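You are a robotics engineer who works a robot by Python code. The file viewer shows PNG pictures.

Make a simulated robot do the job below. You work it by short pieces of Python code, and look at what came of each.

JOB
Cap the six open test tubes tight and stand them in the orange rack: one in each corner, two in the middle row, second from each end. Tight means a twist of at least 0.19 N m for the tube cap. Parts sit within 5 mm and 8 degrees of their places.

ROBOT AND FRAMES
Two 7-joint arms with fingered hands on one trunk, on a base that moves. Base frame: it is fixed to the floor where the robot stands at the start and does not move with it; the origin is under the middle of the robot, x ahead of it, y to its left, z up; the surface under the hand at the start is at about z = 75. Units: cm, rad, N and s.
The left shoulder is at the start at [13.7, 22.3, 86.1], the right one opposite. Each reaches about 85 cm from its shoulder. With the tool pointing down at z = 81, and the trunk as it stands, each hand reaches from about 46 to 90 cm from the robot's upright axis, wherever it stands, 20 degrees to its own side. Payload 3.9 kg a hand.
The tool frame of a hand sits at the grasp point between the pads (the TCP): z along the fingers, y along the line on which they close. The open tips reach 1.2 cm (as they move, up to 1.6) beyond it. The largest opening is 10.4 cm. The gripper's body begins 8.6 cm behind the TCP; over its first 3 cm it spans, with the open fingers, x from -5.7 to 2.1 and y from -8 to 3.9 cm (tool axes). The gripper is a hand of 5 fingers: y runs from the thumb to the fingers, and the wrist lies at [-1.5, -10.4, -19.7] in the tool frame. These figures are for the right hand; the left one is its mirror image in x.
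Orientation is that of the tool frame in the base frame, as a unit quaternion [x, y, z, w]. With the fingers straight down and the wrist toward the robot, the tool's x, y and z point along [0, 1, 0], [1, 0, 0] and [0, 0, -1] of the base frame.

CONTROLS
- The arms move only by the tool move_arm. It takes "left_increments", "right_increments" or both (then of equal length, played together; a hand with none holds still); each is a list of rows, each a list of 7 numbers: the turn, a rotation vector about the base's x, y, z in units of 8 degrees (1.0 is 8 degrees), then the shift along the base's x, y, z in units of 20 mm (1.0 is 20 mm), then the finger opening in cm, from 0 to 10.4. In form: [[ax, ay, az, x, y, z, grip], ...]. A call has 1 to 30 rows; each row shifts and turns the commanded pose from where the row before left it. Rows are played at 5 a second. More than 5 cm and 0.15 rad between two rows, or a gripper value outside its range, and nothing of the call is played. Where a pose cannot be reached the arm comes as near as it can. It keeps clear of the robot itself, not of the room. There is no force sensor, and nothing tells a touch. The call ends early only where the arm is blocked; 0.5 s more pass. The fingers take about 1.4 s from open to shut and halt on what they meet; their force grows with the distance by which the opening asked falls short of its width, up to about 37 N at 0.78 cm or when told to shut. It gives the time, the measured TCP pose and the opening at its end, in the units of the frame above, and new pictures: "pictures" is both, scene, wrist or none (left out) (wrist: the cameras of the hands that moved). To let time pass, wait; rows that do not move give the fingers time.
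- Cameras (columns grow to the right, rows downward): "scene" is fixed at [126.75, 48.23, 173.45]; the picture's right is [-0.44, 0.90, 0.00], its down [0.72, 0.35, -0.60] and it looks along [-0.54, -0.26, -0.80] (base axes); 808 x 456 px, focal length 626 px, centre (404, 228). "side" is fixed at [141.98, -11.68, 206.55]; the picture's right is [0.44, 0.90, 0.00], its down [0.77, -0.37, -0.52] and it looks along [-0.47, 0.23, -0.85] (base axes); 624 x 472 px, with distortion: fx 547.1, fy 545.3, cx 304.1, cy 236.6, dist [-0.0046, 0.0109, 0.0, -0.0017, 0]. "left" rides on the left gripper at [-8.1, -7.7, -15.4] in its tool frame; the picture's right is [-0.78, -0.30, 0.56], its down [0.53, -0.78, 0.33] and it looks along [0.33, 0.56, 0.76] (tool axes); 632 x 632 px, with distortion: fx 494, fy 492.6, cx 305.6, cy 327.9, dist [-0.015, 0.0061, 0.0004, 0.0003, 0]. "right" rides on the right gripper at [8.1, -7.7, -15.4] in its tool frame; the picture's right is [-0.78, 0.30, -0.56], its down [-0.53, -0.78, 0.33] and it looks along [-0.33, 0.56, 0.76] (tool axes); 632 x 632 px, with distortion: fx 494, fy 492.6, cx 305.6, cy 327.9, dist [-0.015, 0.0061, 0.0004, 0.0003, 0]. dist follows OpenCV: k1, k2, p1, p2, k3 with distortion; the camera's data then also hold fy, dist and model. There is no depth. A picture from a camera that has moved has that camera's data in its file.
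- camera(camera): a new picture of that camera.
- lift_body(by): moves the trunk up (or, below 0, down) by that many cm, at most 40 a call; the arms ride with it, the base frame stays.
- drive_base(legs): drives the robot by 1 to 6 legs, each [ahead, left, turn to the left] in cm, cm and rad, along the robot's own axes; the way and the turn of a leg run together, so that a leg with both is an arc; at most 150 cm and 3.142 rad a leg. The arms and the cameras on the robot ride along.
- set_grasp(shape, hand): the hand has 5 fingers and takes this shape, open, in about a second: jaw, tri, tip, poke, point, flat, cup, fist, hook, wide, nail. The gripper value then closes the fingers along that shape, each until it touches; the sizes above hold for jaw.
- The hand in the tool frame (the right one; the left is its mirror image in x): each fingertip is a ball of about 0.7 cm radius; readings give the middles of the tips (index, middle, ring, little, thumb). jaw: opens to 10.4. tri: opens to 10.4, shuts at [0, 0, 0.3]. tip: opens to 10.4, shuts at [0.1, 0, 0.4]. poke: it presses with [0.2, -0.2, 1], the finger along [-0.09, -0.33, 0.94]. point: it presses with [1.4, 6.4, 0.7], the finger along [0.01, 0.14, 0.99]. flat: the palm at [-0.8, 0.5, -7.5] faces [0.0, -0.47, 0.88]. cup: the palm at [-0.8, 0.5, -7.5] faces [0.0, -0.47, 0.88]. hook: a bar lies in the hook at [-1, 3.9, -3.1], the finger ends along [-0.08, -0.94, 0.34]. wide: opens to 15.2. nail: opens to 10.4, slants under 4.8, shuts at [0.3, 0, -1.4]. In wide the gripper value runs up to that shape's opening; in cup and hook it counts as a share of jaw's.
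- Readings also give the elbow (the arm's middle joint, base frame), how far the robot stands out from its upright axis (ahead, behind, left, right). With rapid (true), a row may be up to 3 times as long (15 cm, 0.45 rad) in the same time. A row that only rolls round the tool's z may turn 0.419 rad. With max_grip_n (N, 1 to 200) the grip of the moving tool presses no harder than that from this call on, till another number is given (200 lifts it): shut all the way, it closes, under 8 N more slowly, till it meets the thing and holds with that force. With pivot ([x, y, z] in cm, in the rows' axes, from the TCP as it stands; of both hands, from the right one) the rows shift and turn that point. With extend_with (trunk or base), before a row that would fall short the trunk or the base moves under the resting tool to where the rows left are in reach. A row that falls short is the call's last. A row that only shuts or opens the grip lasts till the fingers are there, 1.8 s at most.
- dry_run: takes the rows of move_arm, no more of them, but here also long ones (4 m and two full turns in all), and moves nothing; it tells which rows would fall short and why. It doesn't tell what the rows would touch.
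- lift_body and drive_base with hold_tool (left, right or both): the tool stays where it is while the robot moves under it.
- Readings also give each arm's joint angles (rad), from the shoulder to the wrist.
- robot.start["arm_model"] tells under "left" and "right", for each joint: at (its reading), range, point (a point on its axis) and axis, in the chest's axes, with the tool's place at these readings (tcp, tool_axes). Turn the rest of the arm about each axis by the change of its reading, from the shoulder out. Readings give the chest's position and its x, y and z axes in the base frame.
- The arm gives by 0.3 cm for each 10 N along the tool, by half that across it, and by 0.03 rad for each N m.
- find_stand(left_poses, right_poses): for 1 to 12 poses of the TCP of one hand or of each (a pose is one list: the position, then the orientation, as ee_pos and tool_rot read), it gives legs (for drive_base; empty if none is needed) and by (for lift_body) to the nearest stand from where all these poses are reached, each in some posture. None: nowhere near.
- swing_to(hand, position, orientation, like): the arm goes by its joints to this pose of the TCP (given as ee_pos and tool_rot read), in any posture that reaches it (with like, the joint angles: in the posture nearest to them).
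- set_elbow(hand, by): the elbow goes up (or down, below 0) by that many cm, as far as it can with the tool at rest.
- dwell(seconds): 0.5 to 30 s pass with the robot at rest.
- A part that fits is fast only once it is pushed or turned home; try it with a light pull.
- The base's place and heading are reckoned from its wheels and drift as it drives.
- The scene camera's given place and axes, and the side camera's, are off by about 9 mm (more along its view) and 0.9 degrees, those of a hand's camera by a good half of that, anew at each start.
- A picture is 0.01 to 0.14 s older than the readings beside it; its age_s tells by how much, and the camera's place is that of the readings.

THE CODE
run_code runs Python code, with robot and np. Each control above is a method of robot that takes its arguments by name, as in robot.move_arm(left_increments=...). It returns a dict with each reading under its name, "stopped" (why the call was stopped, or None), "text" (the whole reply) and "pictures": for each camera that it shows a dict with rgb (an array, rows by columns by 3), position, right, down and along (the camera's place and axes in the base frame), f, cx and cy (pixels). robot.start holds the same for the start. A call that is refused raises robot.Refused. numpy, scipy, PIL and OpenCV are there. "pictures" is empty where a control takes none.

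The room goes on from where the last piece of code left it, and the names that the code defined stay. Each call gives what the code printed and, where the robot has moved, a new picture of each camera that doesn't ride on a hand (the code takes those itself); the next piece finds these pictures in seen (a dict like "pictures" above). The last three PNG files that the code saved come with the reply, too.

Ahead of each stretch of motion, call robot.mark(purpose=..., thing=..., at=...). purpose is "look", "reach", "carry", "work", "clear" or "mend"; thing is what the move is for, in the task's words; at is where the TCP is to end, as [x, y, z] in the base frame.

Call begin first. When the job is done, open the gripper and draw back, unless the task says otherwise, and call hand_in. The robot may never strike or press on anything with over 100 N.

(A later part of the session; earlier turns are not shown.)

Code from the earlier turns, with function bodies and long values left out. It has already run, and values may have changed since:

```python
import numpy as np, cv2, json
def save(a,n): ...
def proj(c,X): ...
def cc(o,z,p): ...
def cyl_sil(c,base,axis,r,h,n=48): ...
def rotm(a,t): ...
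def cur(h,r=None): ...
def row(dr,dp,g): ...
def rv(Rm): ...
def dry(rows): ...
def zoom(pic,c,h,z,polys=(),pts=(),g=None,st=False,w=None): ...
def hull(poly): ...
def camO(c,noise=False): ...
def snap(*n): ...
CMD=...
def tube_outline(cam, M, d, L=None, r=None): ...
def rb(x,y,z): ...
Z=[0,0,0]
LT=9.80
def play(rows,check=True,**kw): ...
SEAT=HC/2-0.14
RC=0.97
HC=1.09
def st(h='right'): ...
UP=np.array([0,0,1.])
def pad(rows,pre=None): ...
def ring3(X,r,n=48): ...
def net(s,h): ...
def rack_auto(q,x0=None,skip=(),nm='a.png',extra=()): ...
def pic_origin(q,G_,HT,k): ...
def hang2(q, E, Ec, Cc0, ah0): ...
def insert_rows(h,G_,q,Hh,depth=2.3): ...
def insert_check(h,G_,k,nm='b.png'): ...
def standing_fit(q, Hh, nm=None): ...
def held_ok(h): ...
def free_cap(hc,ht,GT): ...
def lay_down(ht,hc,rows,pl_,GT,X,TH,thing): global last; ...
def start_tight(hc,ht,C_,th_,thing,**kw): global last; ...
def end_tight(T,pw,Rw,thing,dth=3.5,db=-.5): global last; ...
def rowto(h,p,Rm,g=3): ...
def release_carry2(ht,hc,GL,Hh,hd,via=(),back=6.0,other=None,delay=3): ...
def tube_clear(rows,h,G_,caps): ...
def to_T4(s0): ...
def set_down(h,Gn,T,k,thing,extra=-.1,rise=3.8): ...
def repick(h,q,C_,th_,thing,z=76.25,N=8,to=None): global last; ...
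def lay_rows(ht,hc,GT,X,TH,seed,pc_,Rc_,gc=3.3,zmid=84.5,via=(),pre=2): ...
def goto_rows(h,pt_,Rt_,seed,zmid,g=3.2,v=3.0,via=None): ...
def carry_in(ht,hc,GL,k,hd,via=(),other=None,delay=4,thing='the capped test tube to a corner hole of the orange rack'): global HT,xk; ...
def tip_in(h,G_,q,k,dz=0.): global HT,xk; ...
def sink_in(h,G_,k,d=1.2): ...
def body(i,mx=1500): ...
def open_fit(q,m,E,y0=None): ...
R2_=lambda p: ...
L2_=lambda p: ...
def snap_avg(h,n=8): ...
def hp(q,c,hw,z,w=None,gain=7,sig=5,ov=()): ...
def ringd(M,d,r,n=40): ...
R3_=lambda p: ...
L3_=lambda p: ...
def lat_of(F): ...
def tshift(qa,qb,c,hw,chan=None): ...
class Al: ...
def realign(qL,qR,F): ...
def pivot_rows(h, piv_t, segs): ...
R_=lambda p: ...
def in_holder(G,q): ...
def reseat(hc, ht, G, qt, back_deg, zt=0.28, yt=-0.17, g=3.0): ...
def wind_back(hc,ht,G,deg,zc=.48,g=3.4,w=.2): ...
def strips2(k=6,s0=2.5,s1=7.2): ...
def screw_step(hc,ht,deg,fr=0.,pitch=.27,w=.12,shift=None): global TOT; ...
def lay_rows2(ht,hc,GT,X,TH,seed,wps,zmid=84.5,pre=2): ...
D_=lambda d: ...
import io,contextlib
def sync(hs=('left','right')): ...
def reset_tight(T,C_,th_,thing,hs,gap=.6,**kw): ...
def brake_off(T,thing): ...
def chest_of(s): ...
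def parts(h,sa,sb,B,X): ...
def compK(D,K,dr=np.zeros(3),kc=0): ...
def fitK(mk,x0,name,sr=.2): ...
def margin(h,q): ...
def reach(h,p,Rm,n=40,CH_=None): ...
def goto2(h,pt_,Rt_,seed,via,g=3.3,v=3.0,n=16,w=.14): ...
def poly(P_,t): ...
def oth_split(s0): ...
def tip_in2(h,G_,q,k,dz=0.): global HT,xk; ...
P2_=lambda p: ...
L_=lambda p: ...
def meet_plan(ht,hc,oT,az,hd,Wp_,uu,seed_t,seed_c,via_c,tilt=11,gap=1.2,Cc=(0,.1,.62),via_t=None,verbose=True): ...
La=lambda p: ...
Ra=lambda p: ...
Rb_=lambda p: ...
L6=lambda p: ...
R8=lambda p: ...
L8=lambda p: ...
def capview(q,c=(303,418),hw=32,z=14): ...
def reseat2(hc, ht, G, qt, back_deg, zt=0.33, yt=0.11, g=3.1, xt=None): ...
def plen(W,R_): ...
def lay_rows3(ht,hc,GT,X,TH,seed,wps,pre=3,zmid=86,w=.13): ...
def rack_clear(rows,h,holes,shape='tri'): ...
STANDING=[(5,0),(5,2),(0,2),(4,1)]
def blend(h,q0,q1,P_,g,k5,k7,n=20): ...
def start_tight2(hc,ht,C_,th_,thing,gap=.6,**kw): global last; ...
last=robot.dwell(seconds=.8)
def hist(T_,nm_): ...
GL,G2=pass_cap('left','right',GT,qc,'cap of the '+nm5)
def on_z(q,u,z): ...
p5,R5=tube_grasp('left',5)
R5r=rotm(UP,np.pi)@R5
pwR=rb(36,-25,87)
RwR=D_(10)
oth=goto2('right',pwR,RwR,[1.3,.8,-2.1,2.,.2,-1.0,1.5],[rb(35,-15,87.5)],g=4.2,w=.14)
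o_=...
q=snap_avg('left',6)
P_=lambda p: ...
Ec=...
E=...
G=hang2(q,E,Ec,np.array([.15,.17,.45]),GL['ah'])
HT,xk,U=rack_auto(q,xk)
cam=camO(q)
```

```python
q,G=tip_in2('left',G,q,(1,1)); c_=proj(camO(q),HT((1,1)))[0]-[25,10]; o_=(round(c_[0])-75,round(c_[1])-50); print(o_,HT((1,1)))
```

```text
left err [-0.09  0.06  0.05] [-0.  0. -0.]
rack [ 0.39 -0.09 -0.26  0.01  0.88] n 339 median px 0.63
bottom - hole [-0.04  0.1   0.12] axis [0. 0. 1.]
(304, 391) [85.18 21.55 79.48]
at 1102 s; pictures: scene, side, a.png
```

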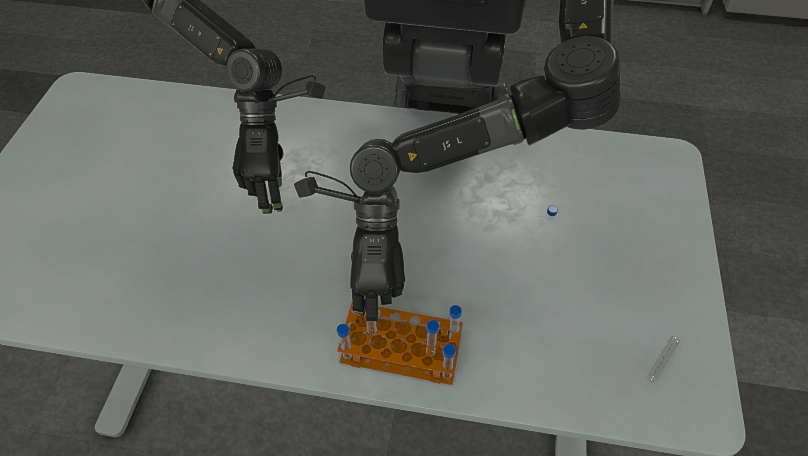

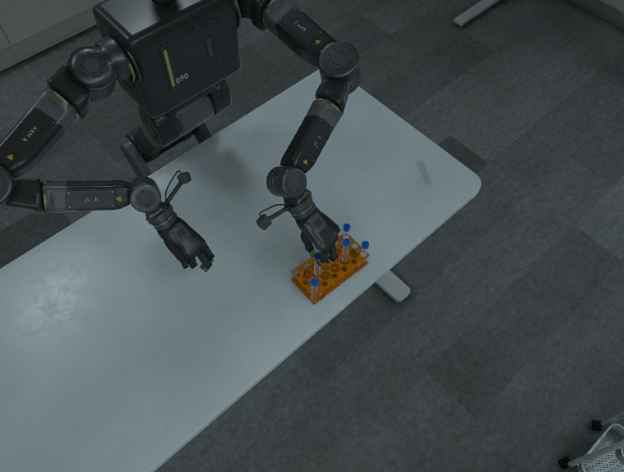

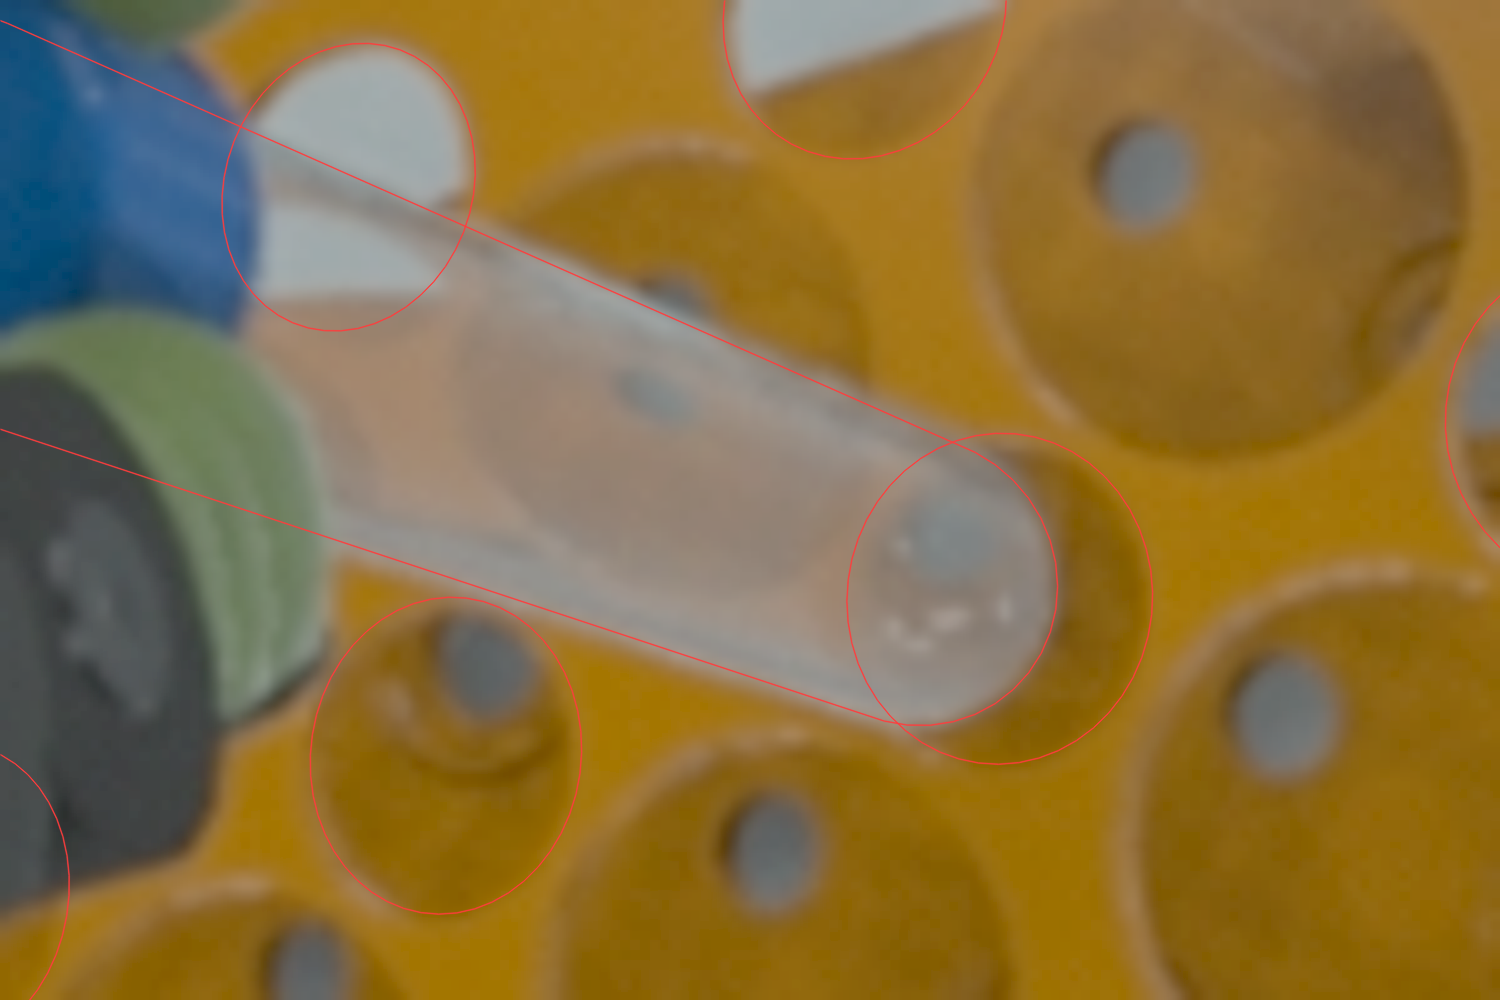

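```python
import inspect
robot.mark(purpose='carry',thing='fifth test tube into the rack, middle row',at=[float(v) for v in CMD['left'][0]-UP*4.3])
ok,Gn,HT2=sink_in('left',G,(1,1)); print(ok,Gn)
```

```text
left err [ 0.01 -0.12  0.67] [-0. -0. -0.]
   left w 1.33 I [-0.84, 0.92, 0.43] M [0.84, 1.25, 0.31] T [0.01, -1.35, 0.15]
rack [ 0.38 -0.11 -0.21  0.01  0.86] n 322 median px 0.67
axis at the plate - hole [ 0.19 -0.12  0.  ] axis [-0.01  0.    1.  ] bottom above floor 3.66
z error 0.74
False {'C': array([85.32, 21.45, 88.37]), 'a': array([-0.01,  0.  ,  1.  ]), 'B': array([85.39, 21.41, 78.97]), 'Bh': array([0.3 , 0.02, 9.89]), 'Cc': array([0.22, 0.14, 0.49]), 'ah': array([ 0.01, -0.01,  1.  ])}
at 1103 s; pictures: scene, side, b.png
```

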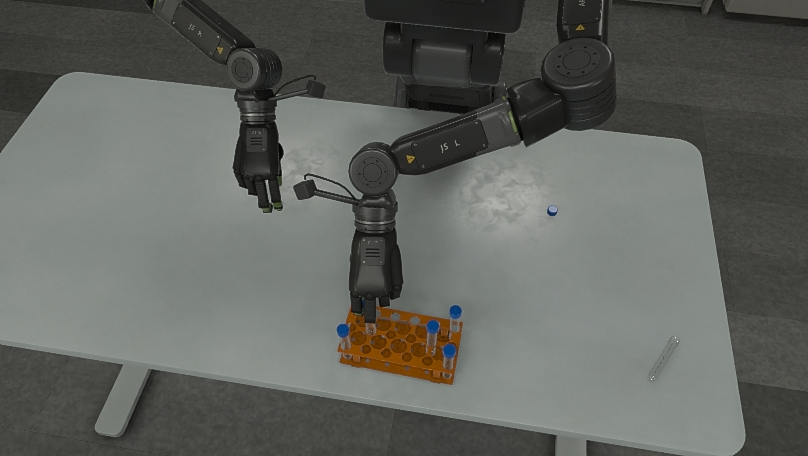

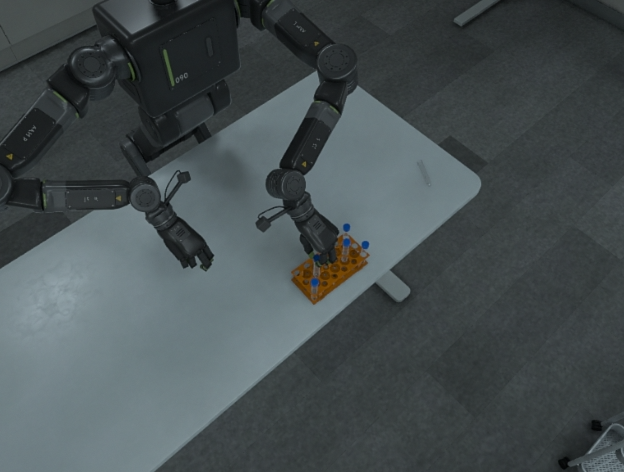

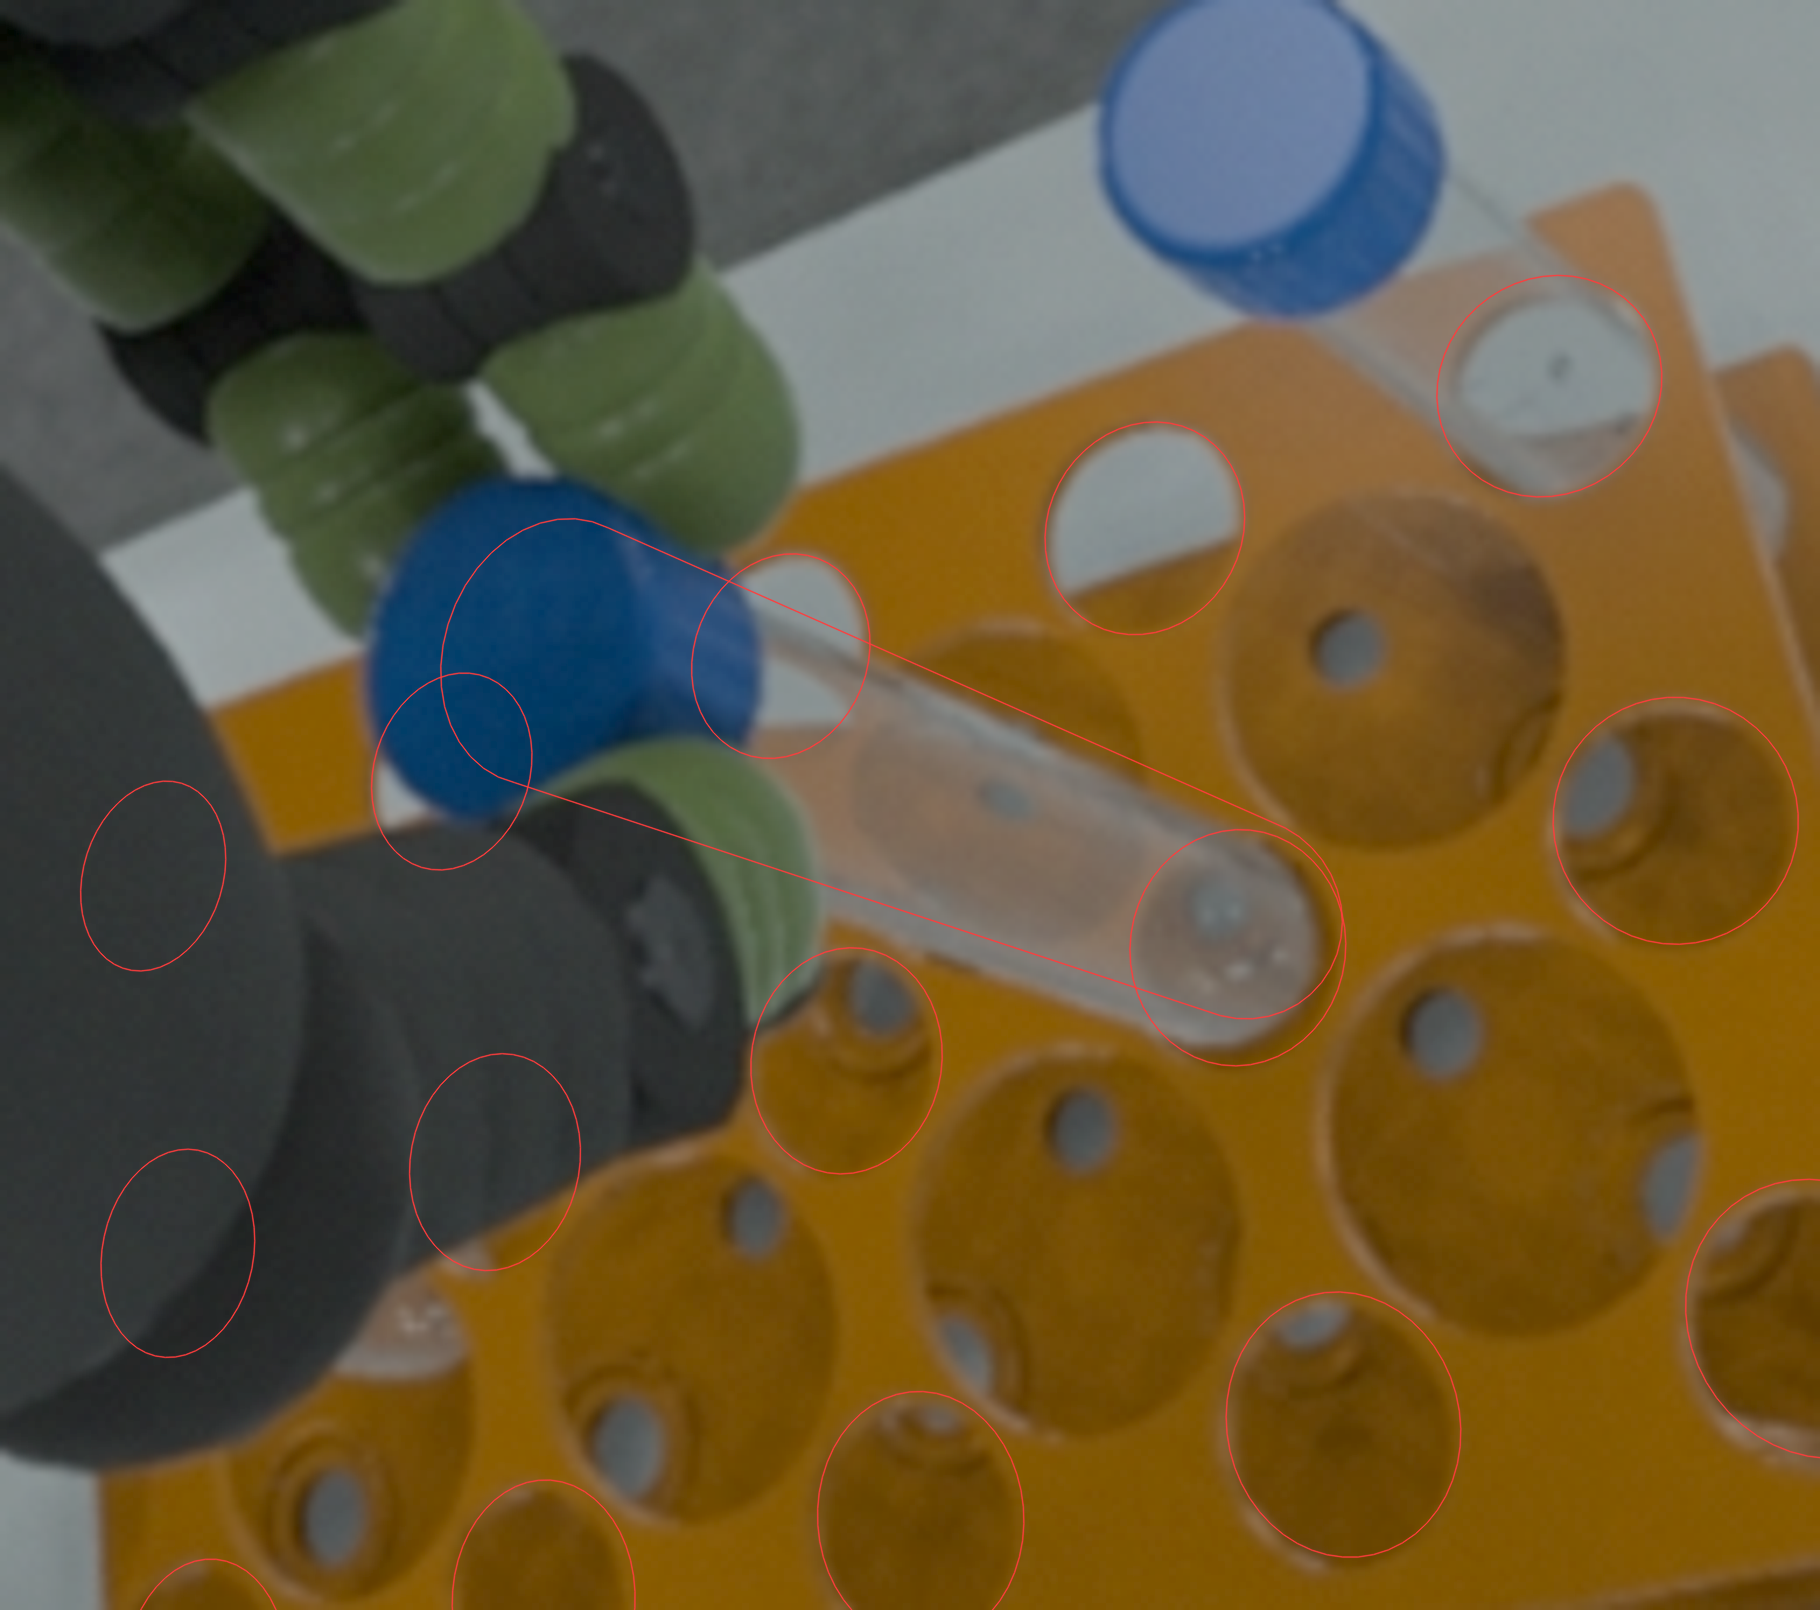

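```python
q=snap('left')
zoom(q,(350,430),55,10,w=90)
print(CMD['left'][0],cur('left')[0])
```

```text
[85.23 21.3  88.11] [85.24 21.18 88.78]
at 1103 s; pictures: none, as the robot has not moved
```

```python
q=snap_avg('left') if 'snap_avg' in globals() else snap('left')
cam=camO(q)
c=proj(cam,HT2((1,1)))[0]; print(c)
save(zoom(q,(350,430),55,14,w=70,g=.6),'a.png')
save(zoom(q,(260,375),40,14,w=45,g=.6),'b.png')
```

```text
[394.57 453.18]
at 1103 s; pictures: a.png, b.png
```

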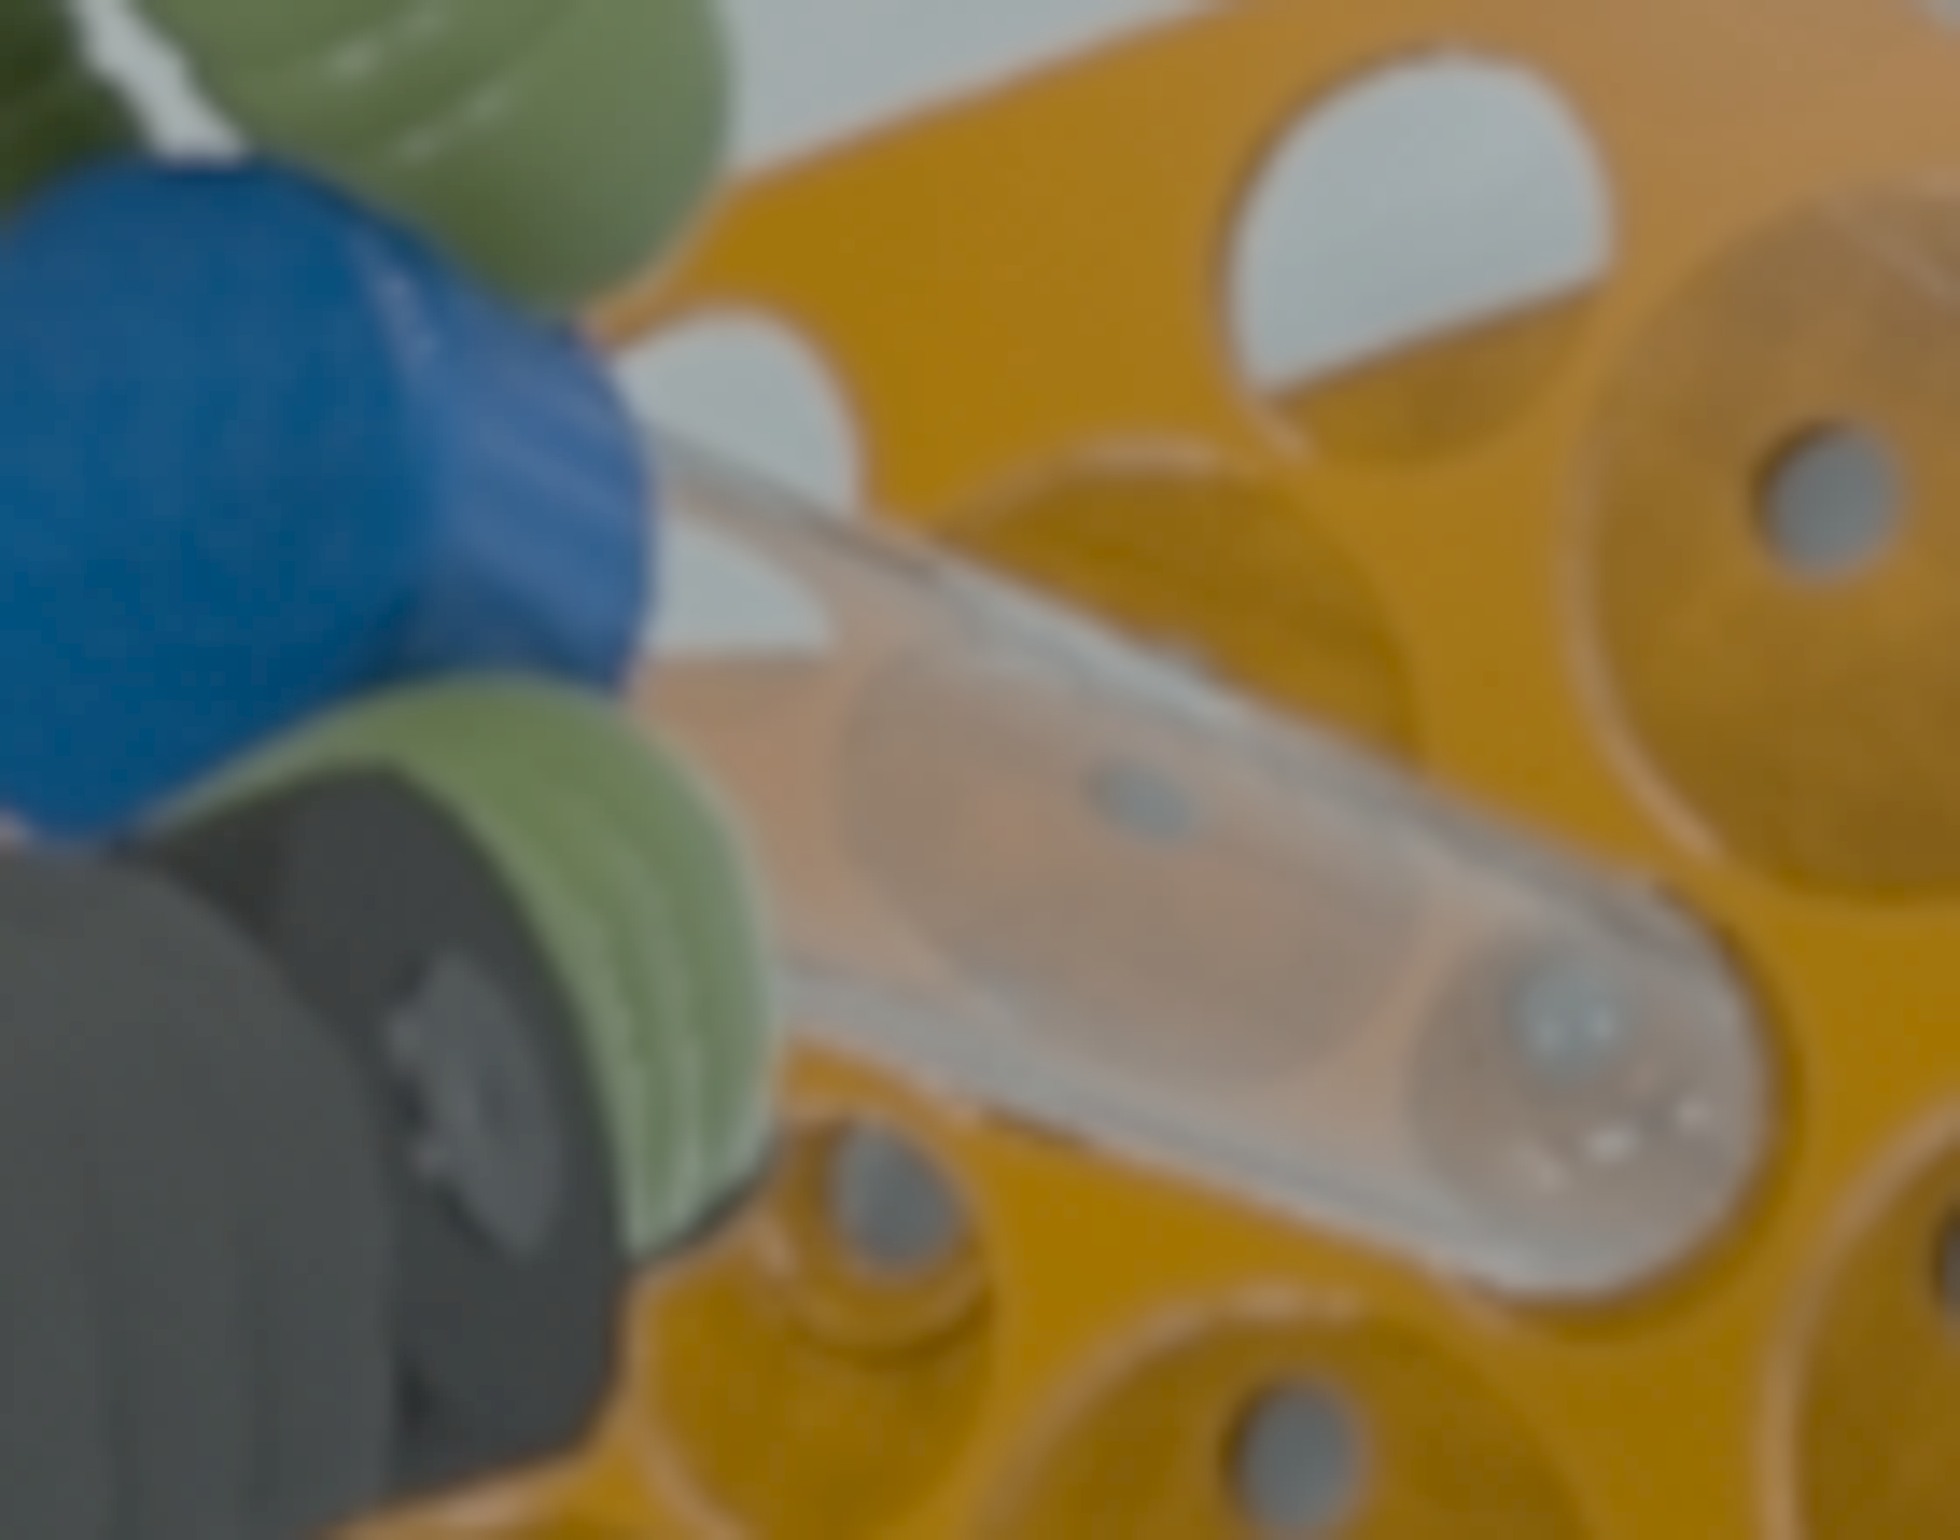

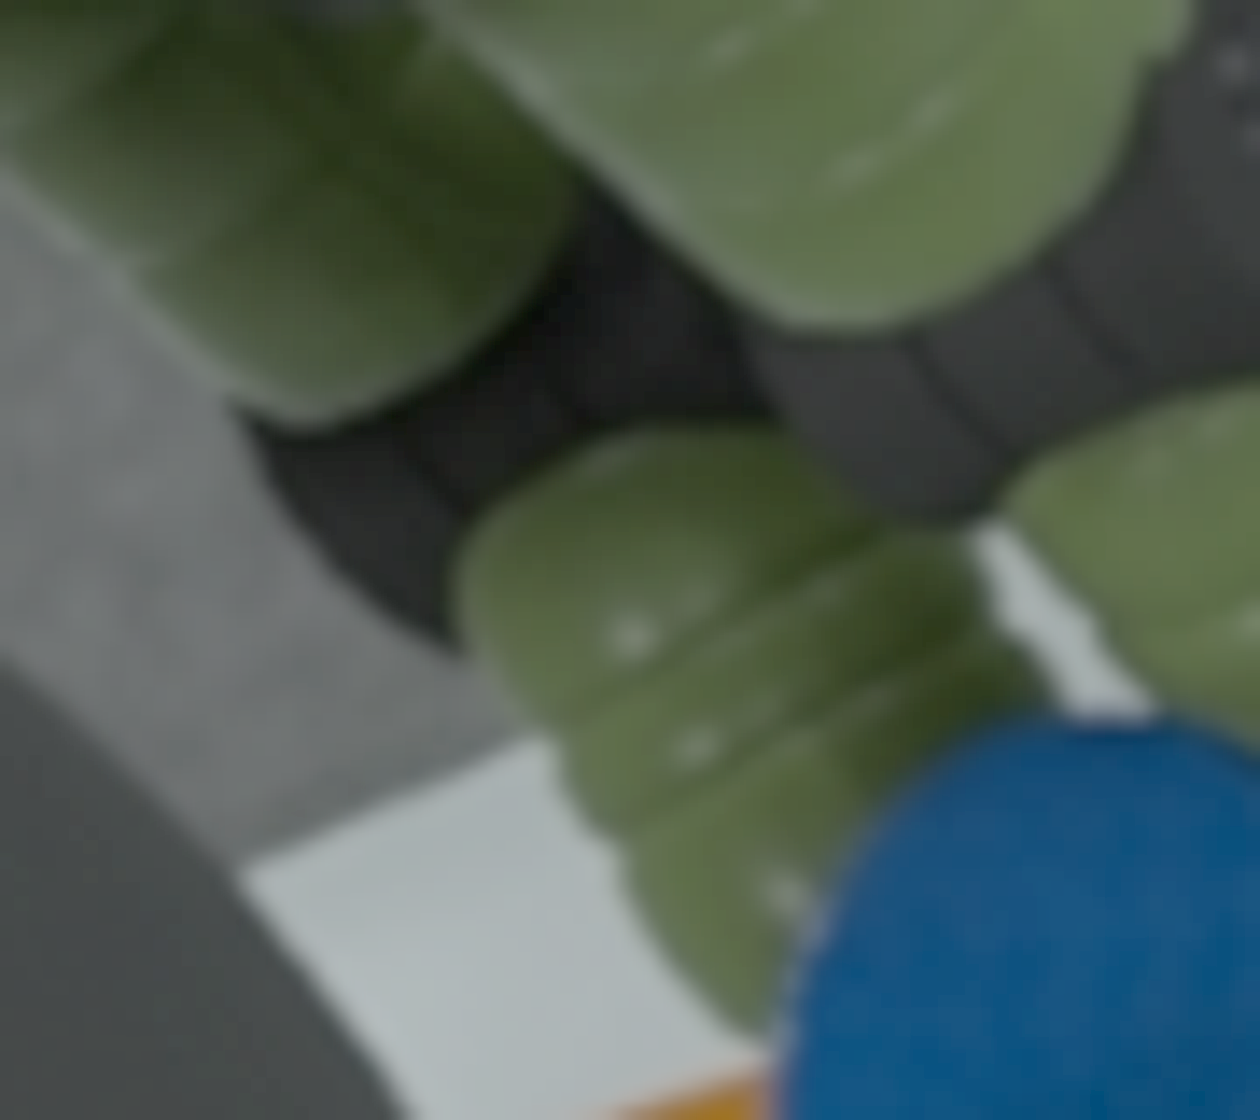

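```python
o=(280,375)
E=[cc(o,14,p) for p in [(680,430),(900,525),(1100,615),(1300,705),(1500,808),(1640,880),(1720,950),(1765,1040),(1768,1120),(1735,1210),(1670,1275),(1580,1305),(1480,1290),(1300,1225),(1100,1150),(900,1075),(800,1040)]]
Ec=[cc(o,14,p) for p in [(200,160),(100,175),(0,235),(300,180),(400,235),(580,325),(630,410),(655,520),(650,620),(625,690),(80,840),(0,810)]]
G3=hang2(q,E,Ec,G['Cc'],G['ah'])
T3_,x3,U=rack_auto(q,xk)
print('hole',T3_((1,1)),'B-hole',G3['B']-T3_((1,1)),'C-hole',G3['C']-T3_((1,1)))
print('prev hole',HT((1,1)), 'xk',xk,x3)
cam=camO(q)
save(zoom(q,(350,430),55,10,[proj(cam,ring3(T3_((1,1)),.87)),tube_outline(cam,G3['C']+G3['a']*SEAT,G3['a'],L=LT)[0]],g=.6,w=90),'a.png')
print(q['tool'][0]-CMD['left'][0], rv(q['tool'][1]@CMD['left'][1].T))
```

```text
cap in hand [0.38 0.2  0.45] axis [0.01 0.   1.  ] bottom [85.18 21.58 79.01] rms 1.03
rack [ 0.39 -0.1  -0.23  0.02  0.86] n 314 median px 0.65
hole [85.2  21.54 79.52] B-hole [-0.02  0.04 -0.51] C-hole [0.1  0.06 8.89]
prev hole [85.18 21.55 79.48] xk [ 0.39 -0.09 -0.26  0.01] [ 0.39 -0.1  -0.23  0.02]
[ 0.04 -0.11  0.74] [-0. -0. -0.]
at 1103 s; pictures: a.png
```

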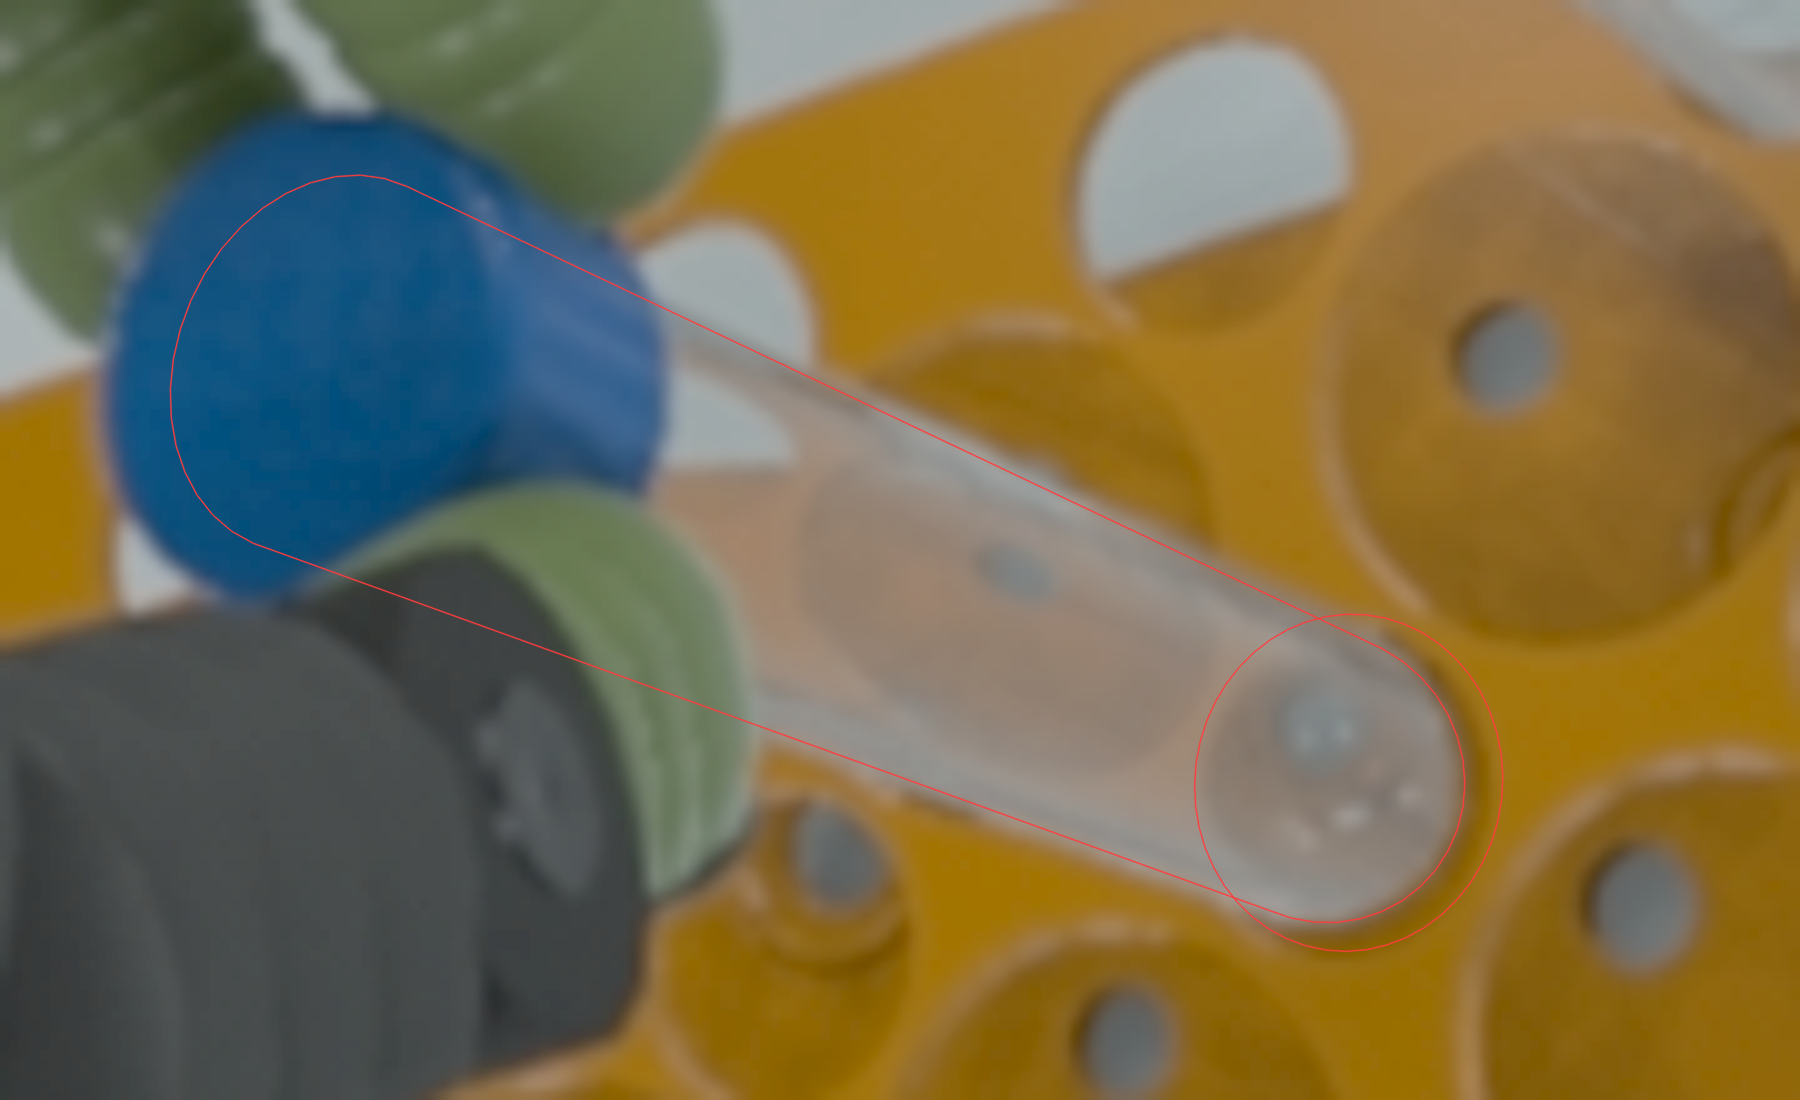

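```python
for i in range(300,700):
    try: b=body(i)
    except Exception as e: continue
    if b and ('sink_in(' in b or 'insert_check(' in b): print('-----',i); print(b[:1500])
```

```text
----- 441
<def pic_origin>
o_=pic_origin(qL,GL2,HT,(5,0))
<def hang2>
GL3=hang2(qL,[cc(o_,7,p) for p in[(800,695),(1200,858),(1300,897),(1350,935),(1368,985),(1355,1045),(1310,1083),(1200,1075),(1000,1020),(860,980)]],[cc(o_,7,p) for p in[(360,800),(375,870),(390,680),(440,615),(525,590),(735,700),(752,770)]],GL['Cc'],GL['ah'])
Hh=HT((5,0)); print('bottom - hole',GL3['B']-Hh)
<def insert_rows>
<def insert_check>
hole_pic(qL,GL3,HT,(5,0))
if np.linalg.norm((GL3['B']-Hh)[:2])<.7:
    play(insert_rows('left',GL3,qL,Hh),free=False); st('left'); qL2,Gn,HT2=insert_check('left',GL3,(5,0))

----- 458
k=(5,2); print(HT(k))
play(insert_rows('left',G,q,HT(k)),free=False); st('left')
q2,Gn,HT2=insert_check('left',G,k)
----- 461
e=(HT(k)-G['B'])*[1,1,0]
robot.mark(purpose='carry',thing='the capped test tube into its corner hole of the orange rack',at=[float(v) for v in CMD['left'][0]-UP*4])
play({'left':[row(Z,e,0),row(Z,[0,0,-.15],0),row(Z,[0,0,-.3],0),row(Z,[0,0,-.3],0),row(Z,[0,0,-.25],0)]},free=False); st('left')
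q2,Gn,HT2=insert_check('left',G,k)
----- 476
<def sink_in>
ok,Gn,HT2=sink_in('left',G,k)
if ok:
    set_down('left',Gn,HT2,k,'let go of the capped test tube in the rack')
    q=snap('left'); HT,xk,U=rack_auto(q,xk); S4=standing_fit(q,HT(k)); save(gam(q['rgb'],.7),'a.png')
----- 602
ok,Gn,HT2=sink_in('left',G,(4,1)); print(ok)
----- 686
robot.mark(purpose='carry',thing='fifth test tube into the rack, middle row',at=[float(v) for v in CMD['left'][0]-UP*4.3])
ok,Gn,HT2=sink_in('left',G,(1,1)); print(ok,Gn)
----- 690
print(inspect.getsource(body))
for i in range(300,700):
    try: b=body(i)
    except Exception as e: continue
    if b and ('sink_in(' in b or 'insert_check(' in b): print('-----',i); print(b[:1500])
at 1103 s; pictures: none, as the robot has not moved
```

```python
for i in (459,460,461,462): print('-----',i); print(body(i,2500))
print(last['text'][:1500])
```

```text
----- 459
G2=capped_fit('left',[(q2,None)],a0=G['ah'],C0=G['Cc']+[0,0,-.15],cprior=.15,aprior=.04,auto=2,nm='b.png')
print(HT2(k),G2['B']-HT2(k)); print(q['tool'][0],q2['tool'][0],CMD['left'][0]); show()
print(insert_pose('left',G,q,HT(k),HT(k)[2]+.55)[0])
----- 460
robot.mark(purpose='mend',thing='the capped test tube (caught on the rim of its hole; centre it)',at=[float(v) for v in CMD['left'][0]+UP*1.35])
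play({'left':[row(Z,[0,0,.7],0),row(Z,[0,0,.5],0),row(Z,[-.1,0,.2],0)]},free=False); st('left')
q=snap('left'); HT,xk,U=rack_auto(q,xk)
G=capped_fit('left',[(q,None)],a0=G2['ah'],C0=G2['Cc']+[0,0,.12],cprior=.12,aprior=.04,auto=2,nm='b.png')
print(HT(k),G['B']-HT(k)); hole_pic(q,G,HT,k,U)
----- 461
e=(HT(k)-G['B'])*[1,1,0]
robot.mark(purpose='carry',thing='the capped test tube into its corner hole of the orange rack',at=[float(v) for v in CMD['left'][0]-UP*4])
play({'left':[row(Z,e,0),row(Z,[0,0,-.15],0),row(Z,[0,0,-.3],0),row(Z,[0,0,-.3],0),row(Z,[0,0,-.25],0)]},free=False); st('left')
q2,Gn,HT2=insert_check('left',G,k)
----- 462
<def set_down>
set_down('left',Gn,HT2,k,'let go of the capped test tube in the rack')
q=snap('left'); HT,xk,U=rack_auto(q,xk)
S3=standing_fit(q,HT((5,2))); S1=standing_fit(q,HT((5,0)))
save(gam(q['rgb'],.7) if 'gam' in globals() else q['rgb'],'a.png')
qr=snap('right'); C4,th4=lying_fit(qr,C4,th4,nm='b.png'); print(C4,np.degrees(th4))
time: 1102.6
left_ee_pos: [85.24, 21.18, 88.78]
left_tool_rot: [0.541, 0.841, 0.004, 0.011]
left_grip_width: 1.33
left_shape: tri
left_fingertips: [[-0.84, 0.92, 0.43], [0.84, 1.25, 0.31], [2.45, -0.42, -6.55], [3.7, -0.52, -7.13], [0.01, -1.35, 0.15]]
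left_joint angles: [1.487, 0.063, -1.854, 1.274, 0.855, -1.208, 1.634]
left_elbow: [56.69, 41.04, 117.36]
right_ee_pos: [70.78, -5.04, 86.84]
right_tool_rot: [0.537, 0.843, 0.002, 0.001]
right_grip_width: 4.18
right_shape: tri
right_fingertips: [[0.83, 2.82, 0.34], [-0.94, 2.8, 0.34], [-2.55, -0.8, -5.52], [-3.62, -0.83, -6.2], [0.0, -2.85, 0.28]]
right_joint angles: [1.025, 1.3, -1.548, 2.318, 0.476, -0.965, 1.183]
right_elbow: [53.93, -38.28, 115.57]
left joints allow a turn about the tool's z of: [1.047, -1.047]
trunk travel left (down, up): [-32.6, 6.6]
robot x, y, heading: [29.54, 10.19, 0.26]
stands out: [61.8, 35.1, 29.4, 60.1]
chest position: [27.09, 9.55, 121.37]
chest axes: [[0.9651, 0.2614, -0.0156], [-0.2614, 0.9652, 0.0018], [0.0155, 0.0024, 0.9999]]
at 1103 s; pictures: none, as the robot has not moved
```

```python
qload=q
robot.mark(purpose='mend',thing='fifth test tube (caught on the rim of its hole; centre it)',at=[float(v) for v in CMD['left'][0]+UP*1.0])
play({'left':[row(Z,[0,0,.6],0),row(Z,[0,0,.4],0)]},free=False); st('left')
q=snap_avg('left'); T3_,x3,U=rack_auto(q,xk); cam=camO(q)
p_,R_=q['tool']; print(p_,CMD['left'][0])
Gm=dict(G); Gm['C']=p_+R_@G['Cc']; Gm['a']=-R_@G['ah']; Gm['B']=p_+R_@G['Bh']; print(Gm['B']-T3_((1,1)))
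save(zoom(q,(350,430),55,10,[proj(cam,ring3(T3_((1,1)),.87)),tube_outline(cam,Gm['C']+Gm['a']*SEAT,Gm['a'],L=LT)[0]],g=.6,w=90),'a.png')
save(zoom(q,(388,450),28,28,g=.6,st=True),'b.png')
save(zoom(qload,(388,450),28,28,g=.6,st=True),'c.png')
```

```text
left err [ 0.06  0.09 -0.02] [-0.  0. -0.]
   left w 1.29 I [-0.84, 0.92, 0.43] M [0.84, 1.25, 0.31] T [0.13, -1.39, 0.23]
rack [ 0.39 -0.03 -0.22  0.01  0.86] n 321 median px 0.63
[85.3  21.4  89.15] [85.23 21.3  89.11]
[ 0.15  0.03 -0.26]
at 1103 s; pictures: scene, side, a.png, b.png, c.png
```

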